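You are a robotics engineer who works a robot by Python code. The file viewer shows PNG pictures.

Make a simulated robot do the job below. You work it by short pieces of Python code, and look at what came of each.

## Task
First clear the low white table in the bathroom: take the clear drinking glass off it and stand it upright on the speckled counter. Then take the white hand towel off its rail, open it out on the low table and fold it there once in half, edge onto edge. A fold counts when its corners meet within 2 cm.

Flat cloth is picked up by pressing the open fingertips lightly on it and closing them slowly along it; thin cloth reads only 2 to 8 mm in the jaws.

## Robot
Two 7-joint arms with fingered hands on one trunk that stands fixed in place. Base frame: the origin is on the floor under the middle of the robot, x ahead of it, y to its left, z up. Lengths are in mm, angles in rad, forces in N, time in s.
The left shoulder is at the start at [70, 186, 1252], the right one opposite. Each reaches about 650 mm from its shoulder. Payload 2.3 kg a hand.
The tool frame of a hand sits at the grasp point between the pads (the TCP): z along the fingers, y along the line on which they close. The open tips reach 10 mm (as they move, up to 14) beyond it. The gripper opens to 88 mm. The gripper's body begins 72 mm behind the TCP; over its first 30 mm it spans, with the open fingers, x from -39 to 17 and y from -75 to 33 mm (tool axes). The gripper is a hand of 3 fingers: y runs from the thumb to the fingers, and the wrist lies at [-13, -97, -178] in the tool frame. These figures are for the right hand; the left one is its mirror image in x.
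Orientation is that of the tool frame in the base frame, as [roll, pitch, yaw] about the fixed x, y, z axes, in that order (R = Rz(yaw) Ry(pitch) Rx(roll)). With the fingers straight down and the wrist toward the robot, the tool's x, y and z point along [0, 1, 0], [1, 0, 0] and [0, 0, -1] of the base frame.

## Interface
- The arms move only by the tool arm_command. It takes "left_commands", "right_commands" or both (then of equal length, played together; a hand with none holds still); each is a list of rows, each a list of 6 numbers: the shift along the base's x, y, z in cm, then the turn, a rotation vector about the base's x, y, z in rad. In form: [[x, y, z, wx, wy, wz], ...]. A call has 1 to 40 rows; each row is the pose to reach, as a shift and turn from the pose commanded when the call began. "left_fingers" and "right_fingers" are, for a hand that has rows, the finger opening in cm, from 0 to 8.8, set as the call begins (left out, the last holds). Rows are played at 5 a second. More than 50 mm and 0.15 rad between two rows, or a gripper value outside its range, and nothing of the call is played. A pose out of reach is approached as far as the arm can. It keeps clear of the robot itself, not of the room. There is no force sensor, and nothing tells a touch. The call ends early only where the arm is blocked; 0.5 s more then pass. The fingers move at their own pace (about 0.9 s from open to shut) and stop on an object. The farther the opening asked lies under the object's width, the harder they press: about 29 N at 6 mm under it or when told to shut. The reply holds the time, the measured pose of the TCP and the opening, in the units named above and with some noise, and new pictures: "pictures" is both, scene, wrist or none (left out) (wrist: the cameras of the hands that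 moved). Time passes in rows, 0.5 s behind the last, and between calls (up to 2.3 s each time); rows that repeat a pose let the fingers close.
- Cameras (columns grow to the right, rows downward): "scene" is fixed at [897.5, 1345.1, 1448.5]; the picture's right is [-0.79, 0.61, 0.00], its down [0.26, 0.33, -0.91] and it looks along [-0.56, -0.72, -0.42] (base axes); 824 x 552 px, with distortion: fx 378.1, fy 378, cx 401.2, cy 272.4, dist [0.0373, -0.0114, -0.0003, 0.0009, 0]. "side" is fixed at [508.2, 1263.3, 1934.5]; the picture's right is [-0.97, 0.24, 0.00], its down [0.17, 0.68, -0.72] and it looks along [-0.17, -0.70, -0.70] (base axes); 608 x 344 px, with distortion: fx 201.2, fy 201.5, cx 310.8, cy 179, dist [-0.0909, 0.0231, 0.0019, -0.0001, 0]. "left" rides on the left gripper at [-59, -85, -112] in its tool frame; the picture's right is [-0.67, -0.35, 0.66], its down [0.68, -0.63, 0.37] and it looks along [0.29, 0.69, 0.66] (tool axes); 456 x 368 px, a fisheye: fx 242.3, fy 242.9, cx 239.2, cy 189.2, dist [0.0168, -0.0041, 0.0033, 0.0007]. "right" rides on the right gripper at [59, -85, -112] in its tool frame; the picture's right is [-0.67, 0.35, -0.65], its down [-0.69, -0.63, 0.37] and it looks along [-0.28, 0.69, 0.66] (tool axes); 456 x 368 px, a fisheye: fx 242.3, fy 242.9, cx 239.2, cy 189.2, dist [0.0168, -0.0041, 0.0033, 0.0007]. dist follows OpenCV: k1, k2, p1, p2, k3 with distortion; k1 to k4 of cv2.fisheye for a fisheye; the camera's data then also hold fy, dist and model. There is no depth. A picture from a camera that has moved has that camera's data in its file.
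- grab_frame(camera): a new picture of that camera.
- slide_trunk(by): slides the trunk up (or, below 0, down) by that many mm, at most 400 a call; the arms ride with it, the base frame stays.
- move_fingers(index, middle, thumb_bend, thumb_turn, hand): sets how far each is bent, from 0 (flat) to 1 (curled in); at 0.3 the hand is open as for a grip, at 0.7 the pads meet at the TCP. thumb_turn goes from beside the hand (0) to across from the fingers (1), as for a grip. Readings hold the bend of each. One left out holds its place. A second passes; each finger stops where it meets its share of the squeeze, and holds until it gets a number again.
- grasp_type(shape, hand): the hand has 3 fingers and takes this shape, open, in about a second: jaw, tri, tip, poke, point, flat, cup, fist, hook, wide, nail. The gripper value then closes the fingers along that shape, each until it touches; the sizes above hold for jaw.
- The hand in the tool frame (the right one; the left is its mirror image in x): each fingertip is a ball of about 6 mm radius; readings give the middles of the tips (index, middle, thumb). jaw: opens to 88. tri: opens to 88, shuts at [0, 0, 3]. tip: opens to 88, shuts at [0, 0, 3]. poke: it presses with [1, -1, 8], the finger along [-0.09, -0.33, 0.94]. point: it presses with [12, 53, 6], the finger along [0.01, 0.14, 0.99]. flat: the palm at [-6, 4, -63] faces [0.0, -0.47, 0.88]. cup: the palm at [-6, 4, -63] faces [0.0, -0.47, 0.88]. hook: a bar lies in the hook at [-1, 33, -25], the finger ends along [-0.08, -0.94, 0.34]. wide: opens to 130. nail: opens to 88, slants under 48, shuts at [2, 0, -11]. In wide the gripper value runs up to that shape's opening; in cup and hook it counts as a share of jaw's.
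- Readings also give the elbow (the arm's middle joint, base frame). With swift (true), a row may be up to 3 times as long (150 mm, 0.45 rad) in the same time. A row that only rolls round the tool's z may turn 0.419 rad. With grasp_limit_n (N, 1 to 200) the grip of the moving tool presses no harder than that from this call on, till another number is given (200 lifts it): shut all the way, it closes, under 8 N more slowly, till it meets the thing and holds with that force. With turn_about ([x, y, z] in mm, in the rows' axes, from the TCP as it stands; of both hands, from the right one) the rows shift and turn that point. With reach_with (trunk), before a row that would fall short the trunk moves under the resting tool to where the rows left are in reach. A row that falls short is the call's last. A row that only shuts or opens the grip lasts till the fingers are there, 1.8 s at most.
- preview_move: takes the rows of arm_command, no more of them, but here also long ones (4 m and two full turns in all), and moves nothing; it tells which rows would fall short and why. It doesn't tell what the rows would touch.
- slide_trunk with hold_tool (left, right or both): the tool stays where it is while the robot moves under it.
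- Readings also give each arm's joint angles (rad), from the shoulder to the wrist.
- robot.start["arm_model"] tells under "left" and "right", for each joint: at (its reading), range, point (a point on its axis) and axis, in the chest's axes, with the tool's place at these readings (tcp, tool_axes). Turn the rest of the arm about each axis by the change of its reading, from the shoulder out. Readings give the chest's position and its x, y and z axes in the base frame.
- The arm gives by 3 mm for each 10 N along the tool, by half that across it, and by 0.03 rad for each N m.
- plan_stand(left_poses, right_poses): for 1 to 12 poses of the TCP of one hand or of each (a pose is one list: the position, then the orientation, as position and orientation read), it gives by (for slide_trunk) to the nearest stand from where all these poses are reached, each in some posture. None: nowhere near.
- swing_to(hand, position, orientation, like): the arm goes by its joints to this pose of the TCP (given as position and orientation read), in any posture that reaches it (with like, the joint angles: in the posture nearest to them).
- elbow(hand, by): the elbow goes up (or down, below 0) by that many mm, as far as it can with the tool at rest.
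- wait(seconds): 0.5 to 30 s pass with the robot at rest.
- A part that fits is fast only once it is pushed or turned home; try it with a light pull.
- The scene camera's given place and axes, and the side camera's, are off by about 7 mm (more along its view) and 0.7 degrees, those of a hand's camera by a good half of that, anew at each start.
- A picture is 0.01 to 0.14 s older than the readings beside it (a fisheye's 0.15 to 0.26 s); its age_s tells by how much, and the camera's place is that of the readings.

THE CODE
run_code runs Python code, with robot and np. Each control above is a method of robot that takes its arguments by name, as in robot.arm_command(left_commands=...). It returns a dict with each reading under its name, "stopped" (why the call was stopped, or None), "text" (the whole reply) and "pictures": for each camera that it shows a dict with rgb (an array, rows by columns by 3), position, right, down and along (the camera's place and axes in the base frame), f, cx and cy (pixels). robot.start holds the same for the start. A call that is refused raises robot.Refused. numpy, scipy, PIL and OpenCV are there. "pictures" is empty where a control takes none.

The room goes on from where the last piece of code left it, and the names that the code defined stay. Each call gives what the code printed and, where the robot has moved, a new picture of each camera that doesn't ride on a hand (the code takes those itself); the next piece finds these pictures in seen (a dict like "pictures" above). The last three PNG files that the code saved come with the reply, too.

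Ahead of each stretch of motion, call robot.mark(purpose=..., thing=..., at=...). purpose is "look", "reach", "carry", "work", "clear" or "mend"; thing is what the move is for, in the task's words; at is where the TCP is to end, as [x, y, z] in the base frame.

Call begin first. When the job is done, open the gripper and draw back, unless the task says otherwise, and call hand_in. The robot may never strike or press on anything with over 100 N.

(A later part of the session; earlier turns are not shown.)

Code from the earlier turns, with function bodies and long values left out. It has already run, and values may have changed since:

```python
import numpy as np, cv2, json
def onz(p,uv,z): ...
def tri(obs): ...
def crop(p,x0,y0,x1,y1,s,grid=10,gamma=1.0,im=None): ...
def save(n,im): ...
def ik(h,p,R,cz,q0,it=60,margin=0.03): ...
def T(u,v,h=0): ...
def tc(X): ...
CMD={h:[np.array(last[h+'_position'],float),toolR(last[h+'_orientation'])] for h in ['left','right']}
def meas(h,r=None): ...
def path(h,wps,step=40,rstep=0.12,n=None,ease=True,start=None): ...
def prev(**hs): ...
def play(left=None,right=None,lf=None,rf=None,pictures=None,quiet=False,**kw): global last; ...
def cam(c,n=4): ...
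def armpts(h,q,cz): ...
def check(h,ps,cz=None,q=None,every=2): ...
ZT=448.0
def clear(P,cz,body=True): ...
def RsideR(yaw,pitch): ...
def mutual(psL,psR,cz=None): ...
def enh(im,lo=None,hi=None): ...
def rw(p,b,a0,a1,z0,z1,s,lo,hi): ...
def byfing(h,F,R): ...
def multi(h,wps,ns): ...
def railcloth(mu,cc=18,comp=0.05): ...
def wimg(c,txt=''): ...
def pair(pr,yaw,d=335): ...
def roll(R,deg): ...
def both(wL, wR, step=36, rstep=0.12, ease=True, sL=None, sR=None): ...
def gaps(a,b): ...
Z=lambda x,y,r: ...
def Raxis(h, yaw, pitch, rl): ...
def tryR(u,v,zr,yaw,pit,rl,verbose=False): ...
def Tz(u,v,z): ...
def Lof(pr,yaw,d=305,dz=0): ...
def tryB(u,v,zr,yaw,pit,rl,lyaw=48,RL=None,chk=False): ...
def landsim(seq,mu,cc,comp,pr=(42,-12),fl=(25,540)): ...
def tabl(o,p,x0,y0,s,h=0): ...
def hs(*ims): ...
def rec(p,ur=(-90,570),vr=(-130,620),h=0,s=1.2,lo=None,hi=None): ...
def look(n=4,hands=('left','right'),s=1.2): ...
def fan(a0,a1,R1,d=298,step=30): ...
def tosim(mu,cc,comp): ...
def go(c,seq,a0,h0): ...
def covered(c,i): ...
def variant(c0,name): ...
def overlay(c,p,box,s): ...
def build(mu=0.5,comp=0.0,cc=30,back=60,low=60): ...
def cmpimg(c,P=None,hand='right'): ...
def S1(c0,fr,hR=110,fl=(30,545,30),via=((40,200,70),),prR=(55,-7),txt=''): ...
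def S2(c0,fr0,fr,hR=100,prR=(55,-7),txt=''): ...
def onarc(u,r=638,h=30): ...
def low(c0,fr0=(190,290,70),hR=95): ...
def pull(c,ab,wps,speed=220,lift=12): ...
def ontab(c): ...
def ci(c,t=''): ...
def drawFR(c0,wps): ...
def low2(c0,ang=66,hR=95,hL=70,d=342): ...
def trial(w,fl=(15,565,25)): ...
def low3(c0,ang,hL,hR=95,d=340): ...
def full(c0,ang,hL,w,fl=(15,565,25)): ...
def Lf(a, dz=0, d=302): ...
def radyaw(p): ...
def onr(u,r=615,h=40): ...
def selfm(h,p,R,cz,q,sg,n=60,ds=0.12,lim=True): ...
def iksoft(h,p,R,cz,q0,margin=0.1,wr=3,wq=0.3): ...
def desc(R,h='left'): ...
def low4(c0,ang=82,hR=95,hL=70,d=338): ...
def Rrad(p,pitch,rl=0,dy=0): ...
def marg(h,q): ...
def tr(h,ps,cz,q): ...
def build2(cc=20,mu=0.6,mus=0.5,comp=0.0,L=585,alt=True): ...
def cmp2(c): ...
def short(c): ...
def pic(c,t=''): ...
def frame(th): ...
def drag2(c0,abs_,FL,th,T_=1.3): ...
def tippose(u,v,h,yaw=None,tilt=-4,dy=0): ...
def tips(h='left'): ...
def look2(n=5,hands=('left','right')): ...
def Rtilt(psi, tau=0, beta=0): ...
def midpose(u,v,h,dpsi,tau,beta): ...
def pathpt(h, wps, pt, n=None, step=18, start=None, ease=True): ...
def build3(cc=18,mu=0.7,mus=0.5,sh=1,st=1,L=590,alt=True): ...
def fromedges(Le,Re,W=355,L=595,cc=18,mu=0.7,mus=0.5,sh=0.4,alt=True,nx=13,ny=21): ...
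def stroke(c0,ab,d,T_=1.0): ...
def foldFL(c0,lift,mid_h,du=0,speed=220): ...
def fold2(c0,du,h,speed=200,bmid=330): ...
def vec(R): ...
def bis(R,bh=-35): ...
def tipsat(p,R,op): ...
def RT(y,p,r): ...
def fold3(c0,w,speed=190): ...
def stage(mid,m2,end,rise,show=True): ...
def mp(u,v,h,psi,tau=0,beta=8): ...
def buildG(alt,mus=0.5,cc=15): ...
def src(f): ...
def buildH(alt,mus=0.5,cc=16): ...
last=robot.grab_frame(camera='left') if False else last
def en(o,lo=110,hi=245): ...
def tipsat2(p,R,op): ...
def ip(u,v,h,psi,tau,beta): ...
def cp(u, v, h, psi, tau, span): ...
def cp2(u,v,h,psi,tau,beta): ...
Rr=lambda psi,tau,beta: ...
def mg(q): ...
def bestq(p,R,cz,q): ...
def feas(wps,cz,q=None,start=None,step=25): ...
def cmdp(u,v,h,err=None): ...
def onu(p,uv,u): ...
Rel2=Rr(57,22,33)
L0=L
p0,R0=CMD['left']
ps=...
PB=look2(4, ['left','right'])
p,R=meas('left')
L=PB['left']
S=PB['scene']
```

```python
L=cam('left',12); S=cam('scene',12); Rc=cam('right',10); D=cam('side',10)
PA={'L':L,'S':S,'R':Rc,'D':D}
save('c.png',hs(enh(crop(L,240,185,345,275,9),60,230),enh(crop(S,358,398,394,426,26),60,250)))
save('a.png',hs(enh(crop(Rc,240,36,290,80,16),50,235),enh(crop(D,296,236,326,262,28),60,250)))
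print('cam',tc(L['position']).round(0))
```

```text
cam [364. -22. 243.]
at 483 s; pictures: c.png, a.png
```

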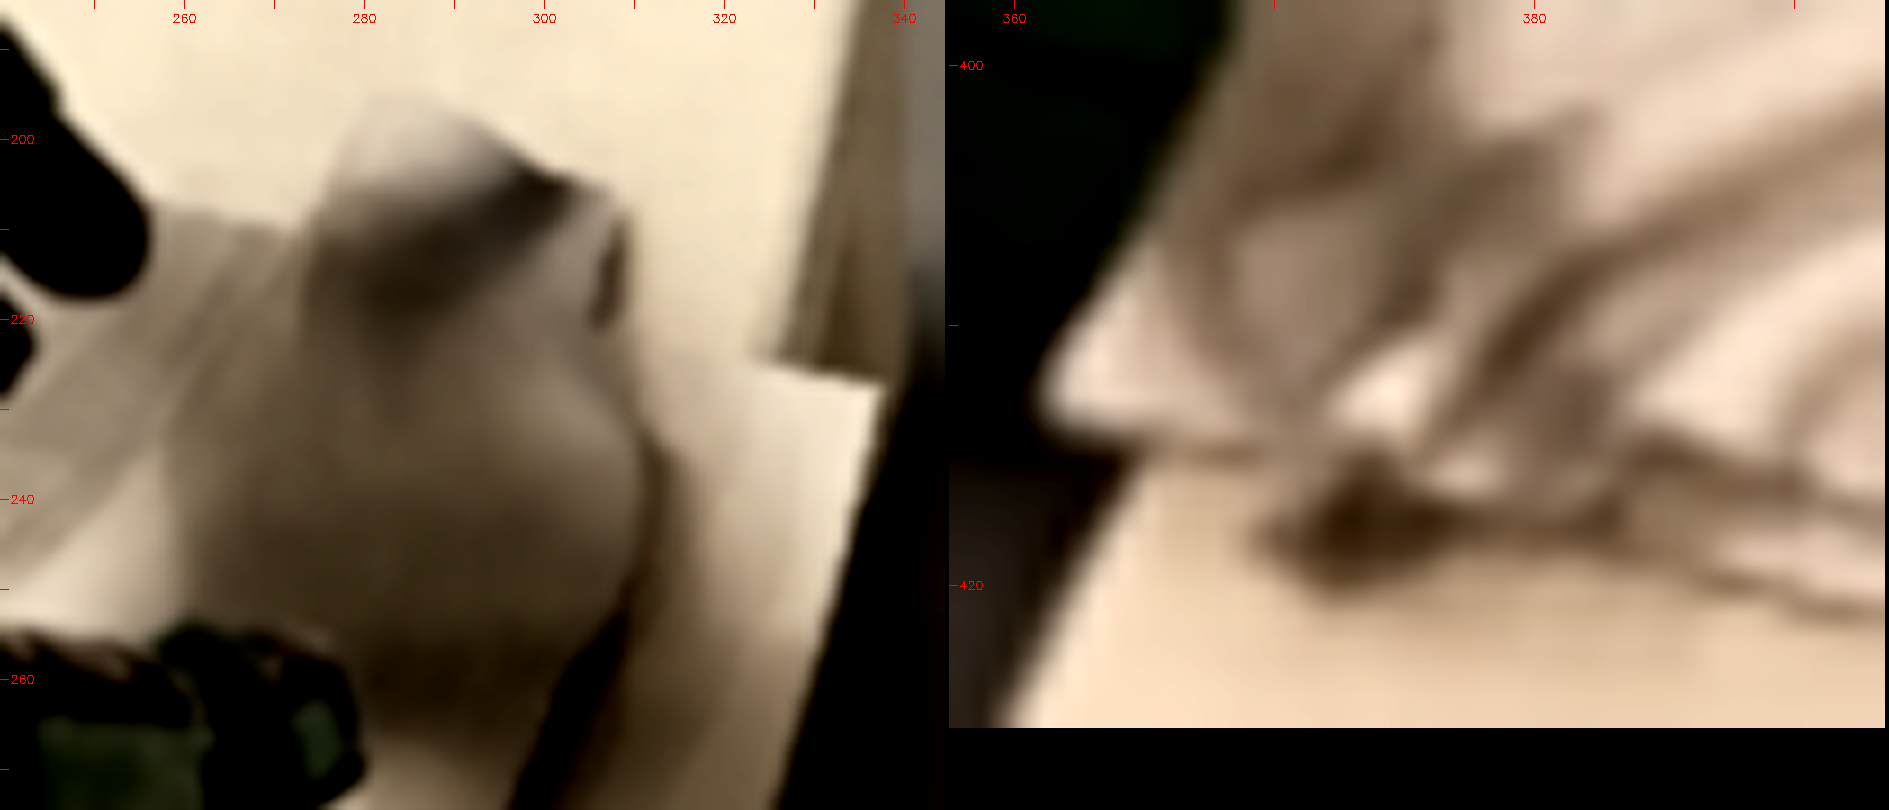

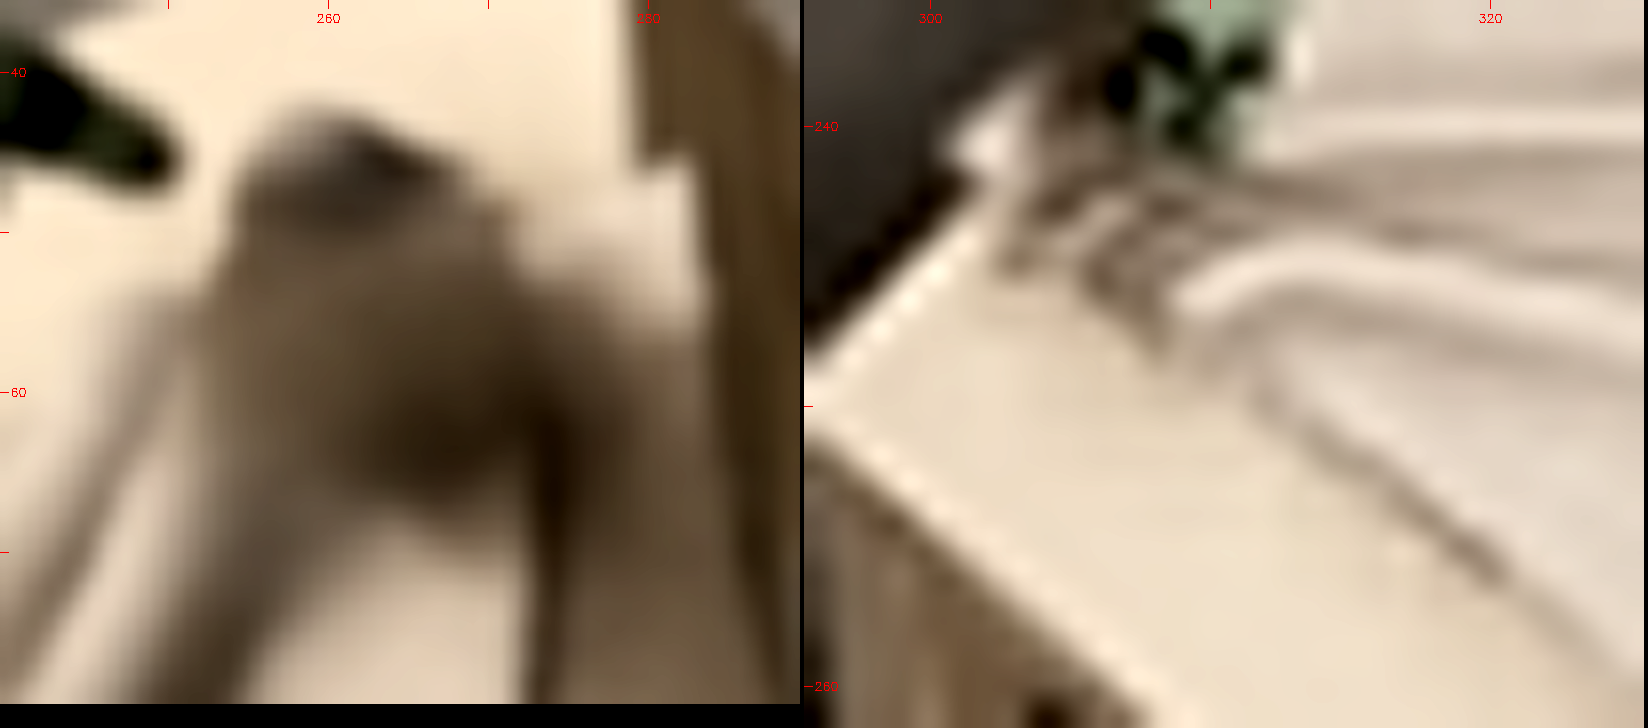

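```python
for nm,obs in [('crest',[(L,(285,195)),(S,(374,414.3))]),('crest',[(L,(285,195)),(Rc,(260,42.3))]),('tip',[(L,(308,206)),(S,(370.3,417))]),('tip',[(L,(308,206)),(Rc,(268.5,46))]),
  ('kink',[(L,(301,203.5)),(S,(371.5,415.5))]),('rear',[(L,(275,208)),(S,(377,416.5))]),('bulge',[(L,(311,238)),(S,(368,408))]),('bulge',[(L,(311,238)),(Rc,(273,60))]),('ridge2',[(L,(266,210)),(S,(385,414))])]:
    X,e=tri(obs);print(nm,tc(X).round(1),e)
for nm,uv,h in [('NR',(337.7,227.5),4),('tbl corner',(341,152),0),('tbl edge',(326,224.5),0),('tip',(308,206),3),('tip',(308,206),10),('e',(309,220),4),('e',(309,220),12),('bulge',(311,238),10),('bulge',(311,238),20),('near',(302,258),9),('near',(285,300),9),('near',(268,345),9),('low',(322,290),4),('low',(311,342),4)]:
    print(nm,h,tc(onz(L,uv,ZT+h)).round(1))
save('c.png',hs(enh(rec(L,ur=(300,450),vr=(-40,110),h=10,s=6),50,230),enh(rec(S,ur=(300,450),vr=(-40,110),h=10,s=6),60,250)))
```

```text
crest [412.8  40.5  31.4] [array([-0.3,  0.1]), array([-0.1,  0. ])]
crest [415.5  39.2  25.6] [array([ 3. , -0.6]), array([-1. ,  0.7])]
tip [410.5  22.8  11.2] [array([-2.7,  0.7]), array([-0.8,  0.2])]
tip [411.3  22.2   9.1] [array([-1.7,  0.5]), array([ 0.6, -0.5])]
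kink [410.   28.   19.2] [array([-2.1,  0.5]), array([-0.6,  0.1])]
rear [402.7  49.5  15.3] [array([ 2. , -0.6]), array([ 0.6, -0.2])]
bulge [381.8   7.3  21.2] [array([ 0.9, -0.2]), array([ 0.2, -0.1])]
bulge [380.5  17.   -6.2] [array([-5.6,  1.7]), array([ 2. , -1.6])]
ridge2 [393.5  65.7  17.7] [array([-7.2,  2.1]), array([-2.1,  0.8])]
NR 4 [398.8 -12.6   4. ]
tbl corner 0 [479.3   0.3   0. ]
tbl edge 0 [399.7  -0.3   0. ]
tip 3 [413.4  21.8   3. ]
tip 10 [411.9  20.6  10. ]
e 4 [399.6  17.    4. ]
e 12 [398.4  15.7  12. ]
bulge 10 [382.3   9.6  10. ]
bulge 20 [381.6   8.2  20. ]
near 9 [361.8  12.8   9. ]
near 9 [318.3  16.2   9. ]
near 9 [268.6  16.9   9. ]
low 4 [337.4 -14.3   4. ]
low 4 [285.2 -21.2   4. ]
at 483 s; pictures: c.png
```

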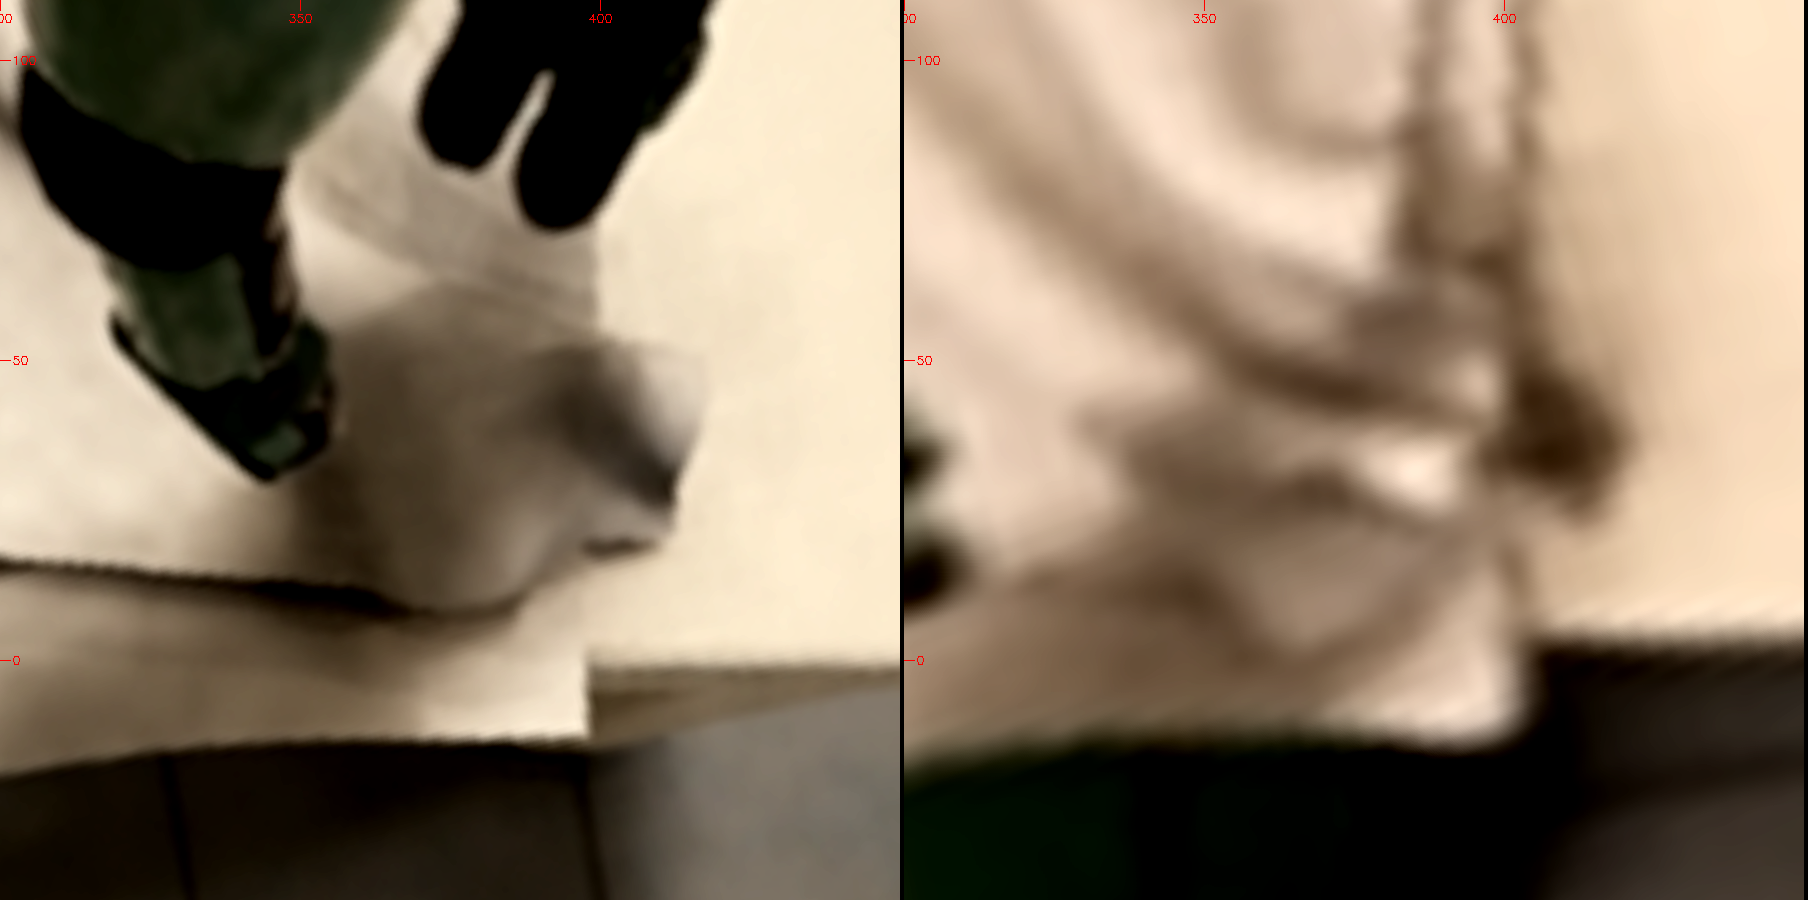

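```python
Rd=Rr(5,2,-1)
print(tipsat2(T(188,208,15.5),Rd,87))
ps=path('left',[(T(250,150,85),Rr(22,6,4)),(T(188,208,42),Rd),(T(188,208,15.5),Rd),(T(188,238,15.5),Rd)],step=30,rstep=0.1)
r=prev(left=ps); check('left',ps,every=4)
q=np.array(last['left_joint angles'])
for u in (380,300,240,160,90):
  for psi,tau,beta in [(90,0,-25),(80,10,-25),(70,10,-20),(90,20,-30)]:
    R=Rr(psi,tau,beta); out=[]
    for cz in (820,880):
        qq,e,a=ik('left',T(u,35,22),R,cz,[1.5,1.2,0.4,1.5,-2.0,-0.5,2.4],it=150)
        X,r_,_,_=armpts('left',qq,cz); c=clear(X,cz)-r_
        out.append((qq.round(1).tolist(),round(e),round(a,2),int(np.sort(c[3:])[0])))
    print(u,(psi,tau,beta),out)
```

```text
[[238.3, 207.3, 13.0], [237.1, 221.2, 12.6], [137.3, 203.4, 11.1]]
every row is in reach
left fingertips at the last pose, as now bent (base frame): [[102.0, 578.0, 459.0], [93.0, 589.0, 458.0], [65.0, 554.0, 458.0]]
1 [326. 509. 548.] [2.86, 1.35, -0.37, 1.49, -1.74, -0.72, 1.67] e 0 0.00 elb [102. 411. 855.] clear 74 (0)
5 [217. 528. 539.] [2.94, 1.07, -1.07, 1.72, -2.83, -0.12, 2.6] e 6 0.05 elb [100. 396. 911.] clear 71 (0)
9 [112. 544. 509.] [2.94, 1.23, -1.63, 1.62, -1.32, 0.74, 0.71] e 0 0.00 elb [ 80. 409. 875.] clear 49 (0)
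13 [ 80. 571. 464.] [2.9, 1.54, -1.73, 1.19, -1.41, 0.88, 0.83] e 0 0.00 elb [ 63. 415. 808.] clear 4 (0)
min clear 4
380 (90, 0, -25) [([1.2, 0.5, 0.3, 0.5, -1.3, -1.3, 2.3], 26, 0.05, 60), ([1.0, 0.4, 0.3, 0.2, -1.1, -1.2, 2.2], 47, 0.1, 72)]
380 (80, 10, -25) [([1.3, 0.6, 0.6, 0.8, -1.9, -1.2, 2.7], 0, 0.0, 52), ([1.0, 0.4, 0.3, 0.5, -1.4, -1.0, 2.6], 19, 0.02, 59)]
380 (70, 10, -20) [([1.4, 0.8, 0.5, 1.1, -2.1, -1.1, 2.8], 0, 0.0, 55), ([1.1, 0.6, 0.6, 0.7, -2.0, -1.0, 2.7], 0, 0.0, 55)]
380 (90, 20, -30) [([1.1, 0.5, 0.7, 0.6, -2.0, -1.4, 2.8], 0, 0.0, 44), ([1.0, 0.4, 0.2, 0.5, -1.5, -1.1, 2.9], 31, 0.06, 59)]
300 (90, 0, -25) [([1.4, 0.7, 0.5, 1.1, -1.7, -1.5, 2.7], 0, 0.0, 55), ([1.0, 0.5, 0.6, 0.4, -1.5, -1.4, 2.5], 0, 0.0, 55)]
300 (80, 10, -25) [([1.2, 0.9, 0.9, 1.5, -2.3, -1.6, 3.0], 0, 0.0, 52), ([1.0, 0.8, 1.0, 1.1, -2.3, -1.5, 3.0], 0, 0.0, 52)]
300 (70, 10, -20) [([1.3, 1.1, 0.8, 1.7, -2.4, -1.5, 3.0], 0, 0.0, 55), ([1.0, 0.9, 1.0, 1.3, -2.5, -1.4, 3.0], 0, 0.0, 55)]
300 (90, 20, -30) [([0.8, 0.9, 1.5, 1.3, -2.6, -1.9, 2.9], 0, 0.0, 44), ([0.7, 0.7, 1.5, 0.9, -2.6, -1.6, 2.9], 0, 0.0, 44)]
240 (90, 0, -25) [([1.2, 0.9, 1.0, 1.5, -2.0, -1.8, 3.0], 0, 0.0, 55), ([1.1, 0.7, 0.9, 1.1, -1.9, -1.5, 2.9], 0, 0.0, 55)]
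240 (80, 10, -25) [([0.7, 1.1, 1.6, 1.8, -2.6, -2.0, 2.9], 0, 0.0, 52), ([0.5, 0.9, 1.6, 1.4, -2.7, -1.8, 2.9], 0, 0.0, 52)]
240 (70, 10, -20) [([0.8, 1.2, 1.4, 1.9, -2.7, -1.8, 3.0], 0, 0.0, 55), ([0.5, 1.0, 1.5, 1.6, -2.8, -1.7, 3.0], 0, 0.0, 55)]
240 (90, 20, -30) [([0.5, 1.0, 1.8, 1.6, -2.7, -2.0, 3.0], 16, 0.07, 38), ([0.4, 0.8, 1.8, 1.2, -2.8, -1.9, 3.0], 3, 0.04, 46)]
160 (90, 0, -25) [([0.6, 1.1, 1.7, 1.8, -2.3, -2.0, 3.0], 18, 0.1, 50), ([0.3, 0.9, 1.9, 1.5, -2.5, -2.0, 3.0], 3, 0.01, 53)]
160 (80, 10, -25) [([0.0, 1.2, 2.2, 2.1, -2.8, -2.0, 3.0], 21, 0.12, 47), ([0.2, 0.9, 1.9, 1.7, -2.8, -2.0, 3.0], 7, 0.07, 53)]
160 (70, 10, -20) [([0.2, 1.2, 1.9, 2.2, -2.8, -2.0, 3.0], 8, 0.07, 58), ([0.3, 1.0, 1.8, 1.8, -2.8, -1.9, 3.0], 9, 0.11, 60)]
160 (90, 20, -30) [([-0.0, 1.1, 2.2, 2.0, -2.8, -2.0, 3.0], 37, 0.22, 40), ([0.2, 0.8, 2.0, 1.5, -2.8, -2.0, 3.0], 23, 0.18, 41)]
90 (90, 0, -25) [([-0.2, 1.2, 2.4, 2.1, -2.5, -2.0, 3.0], 35, 0.22, 46), ([-0.1, 0.9, 2.2, 1.7, -2.7, -2.0, 3.0], 24, 0.11, 42)]
90 (80, 10, -25) [([-0.4, 1.2, 2.5, 2.2, -2.8, -2.0, 3.0], 33, 0.24, 52), ([-0.0, 0.9, 2.1, 1.8, -2.8, -2.0, 3.0], 24, 0.21, 51)]
90 (70, 10, -20) [([-0.2, 1.3, 2.2, 2.3, -2.8, -2.0, 3.0], 24, 0.21, 60), ([0.1, 1.0, 1.9, 2.0, -2.8, -2.0, 3.0], 21, 0.23, 63)]
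90 (90, 20, -30) [([-0.4, 1.1, 2.5, 2.1, -2.8, -2.0, 3.0], 49, 0.36, 45), ([-0.0, 0.9, 2.1, 1.7, -2.8, -2.0, 3.0], 41, 0.32, 39)]
at 483 s; pictures: scene, side
```

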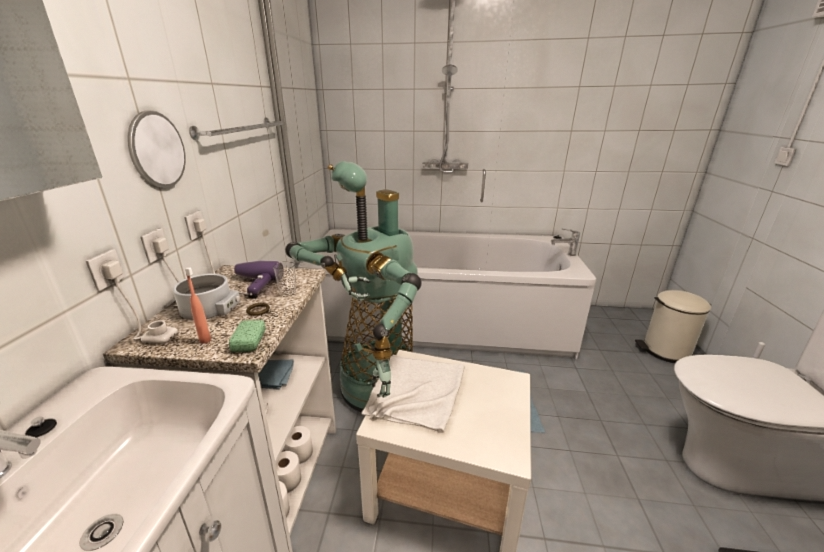

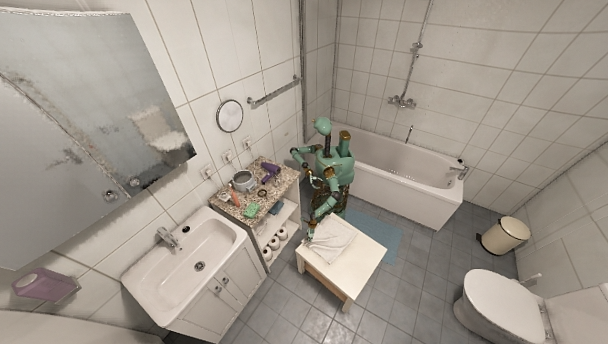

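```python
Rd=Rr(8,-3,-1)
ps=path('left',[(T(255,145,88),Rr(24,4,4)),(T(190,210,42),Rd),(T(188,210,15.2),Rd)],step=28,rstep=0.1)
ps=ps[:-1]+[(T(188,210,17.5),Rd),(T(188,210,15.2),Rd)] if tc(ps[-2][0])[2]>21 else ps
print([round(tc(p)[2],1) for p,R in ps])
r=prev(left=ps)
robot.mark(purpose='mend',thing='white hand towel, sliding it fully onto the low table',at=T(188,210,15).round().tolist())
r=play(left=ps,lf=88)
PB=look2(3, ['left','right'])
p,R=meas('left'); print(tc(CMD['left'][0]).round(1),tc(p).round(1),[tc(x).round(1) for x in tips()],last['left_fingertips'])
```

```text
[np.float64(99.8), np.float64(99.0), np.float64(97.4), np.float64(95.1), np.float64(92.1), np.float64(88.6), np.float64(83.2), np.float64(74.9), np.float64(63.0), np.float64(44.6), np.float64(24.8), np.float64(17.5), np.float64(15.2)]
every row is in reach
left fingertips at the last pose, as now bent (base frame): [[117.0, 556.0, 458.0], [107.0, 566.0, 459.0], [82.0, 530.0, 457.0]]
left p [ 96.2 542.7 463.1] err [ 0.5 -5.  -0.1] rot err 0.002 w 85.7 q [1.916, 1.3, -0.883, 1.576, -0.967, 0.988, 0.543] elbow [116.9, 412.2, 819.6]
t 486.5 chest [1.9, 2.0, 817.7] stopped None
[188.  210.   15.2] [185.6 205.6  15.1] [array([235.2, 206.8,  13.7]), array([233.6, 221.3,  13. ]), array([136.1, 198.5,  13.1])] [[-5.8, 49.3, 2.1], [8.7, 49.7, 3.5], [-0.3, -50.0, 1.0]]
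at 486 s; pictures: scene, side, a.png, b.png
```

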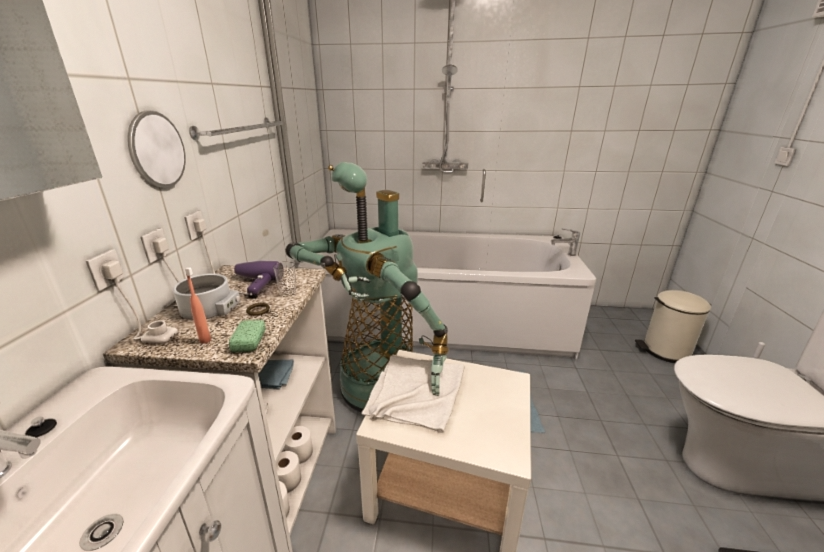

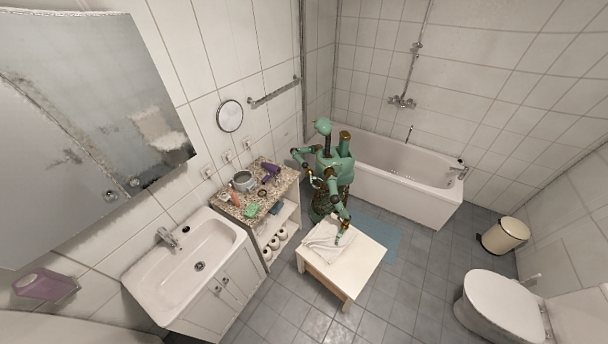

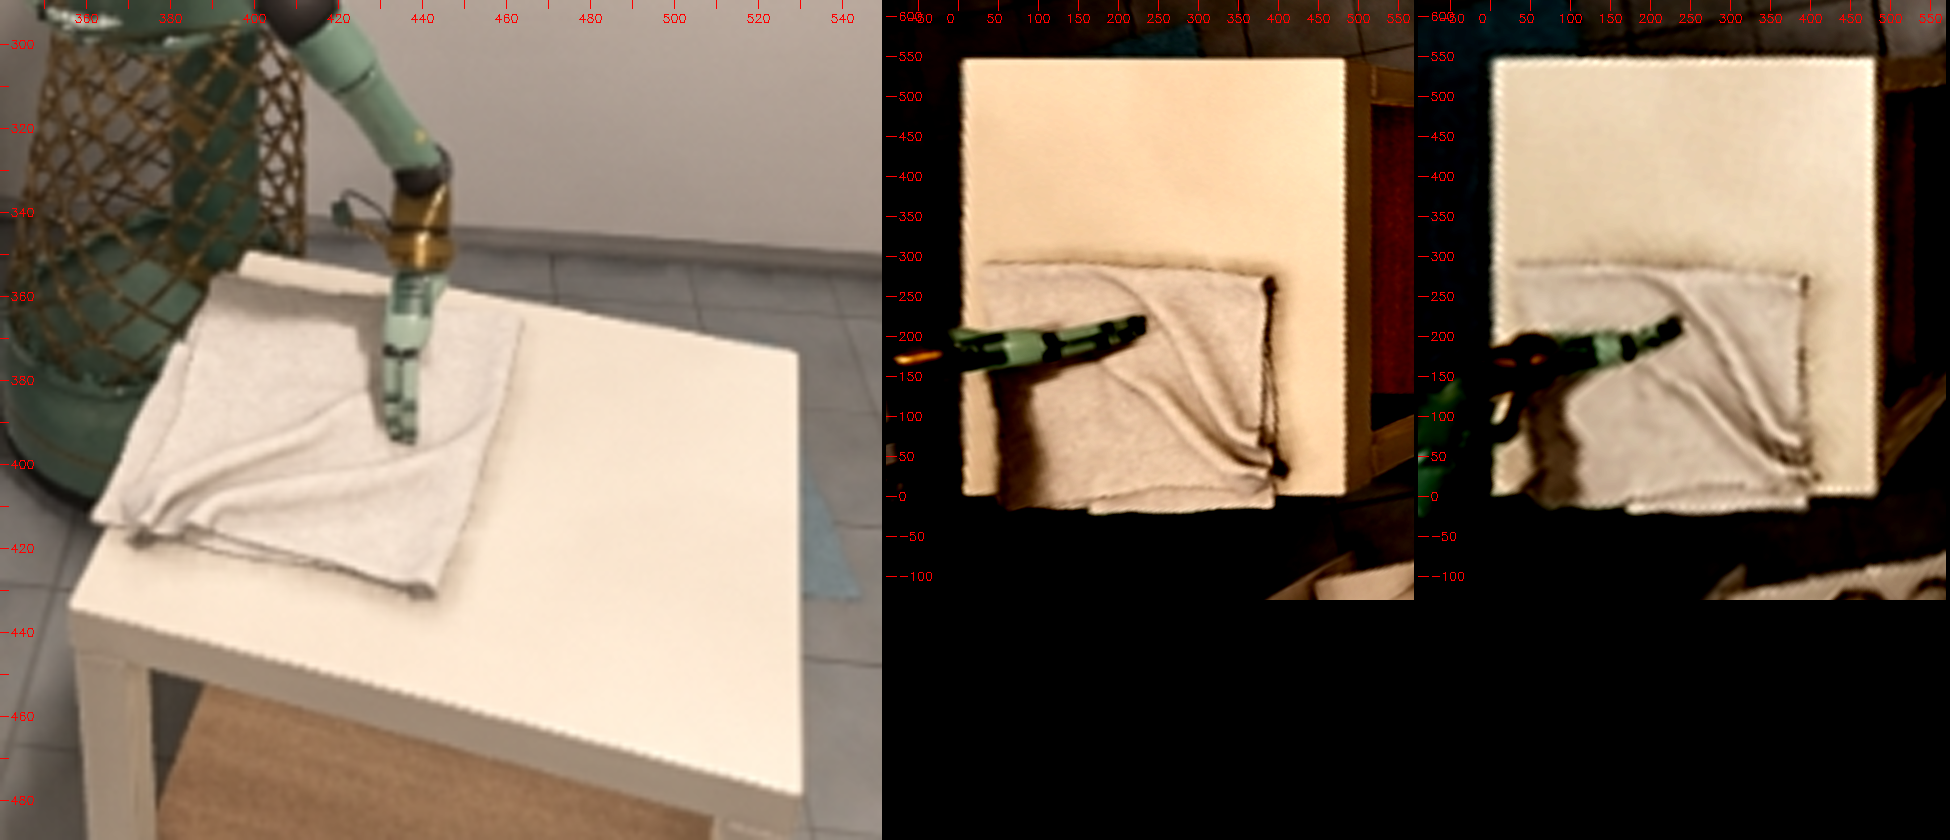

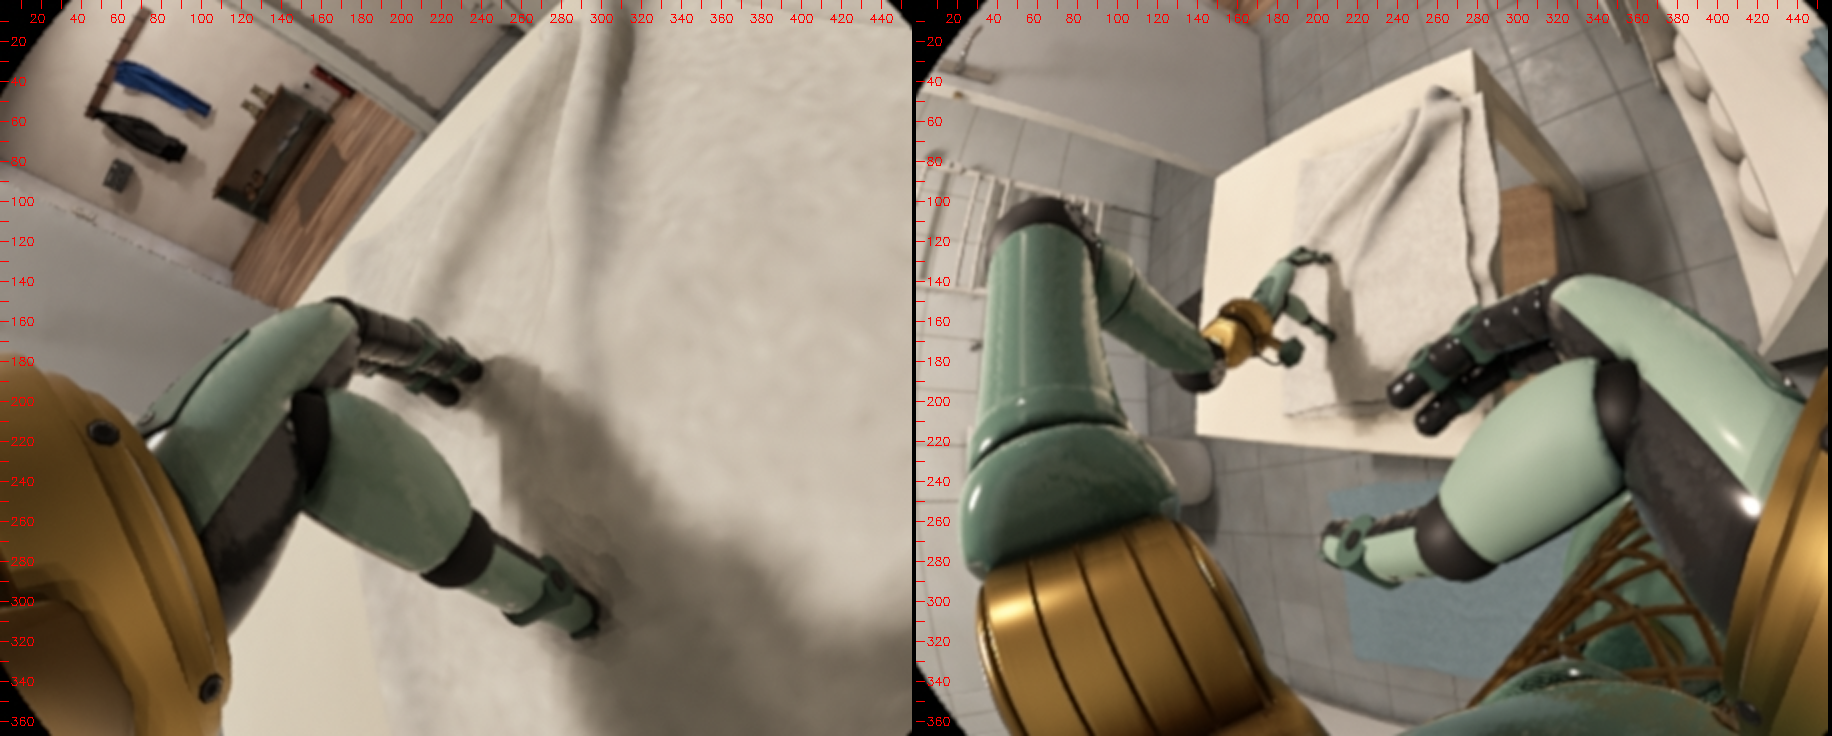

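```python
ps=[(T(188,211,14.2),Rd)]+path('left',[(T(188,246,14.2),Rd)],step=7,start=(T(188,211,14.2),Rd))
ps+=[(T(188,246,20),Rd),(T(190,243,38),Rd),(T(200,228,62),Rd)]
r=prev(left=ps)
robot.mark(purpose='mend',thing='white hand towel, sliding it fully onto the low table',at=T(188,246,14).round().tolist())
r=play(left=ps)
PB=look2(6, ['left','right'])
L=PB['left'];S=PB['scene'];D=PB['side'];Rc=PB['right']
save('c.png',hs(enh(rec(D,ur=(0,460),vr=(-30,360),h=8,s=2),130,240),enh(rec(S,ur=(0,460),vr=(-30,360),h=8,s=2),130,250)))
```

```text
every row is in reach
left fingertips at the last pose, as now bent (base frame): [[137.0, 596.0, 506.0], [128.0, 607.0, 506.0], [61.0, 533.0, 506.0]]
left p [ 95.7 566.4 509. ] err [ 0.4 -2.9 -1. ] rot err 0.002 w 86.9 q [1.883, 1.155, -1.091, 1.578, -1.009, 1.127, 0.803] elbow [143.5, 406.9, 828.5]
t 489.2 chest [2.8, 2.6, 818.4] stopped None
at 489 s; pictures: scene, side, a.png, b.png, c.png
```

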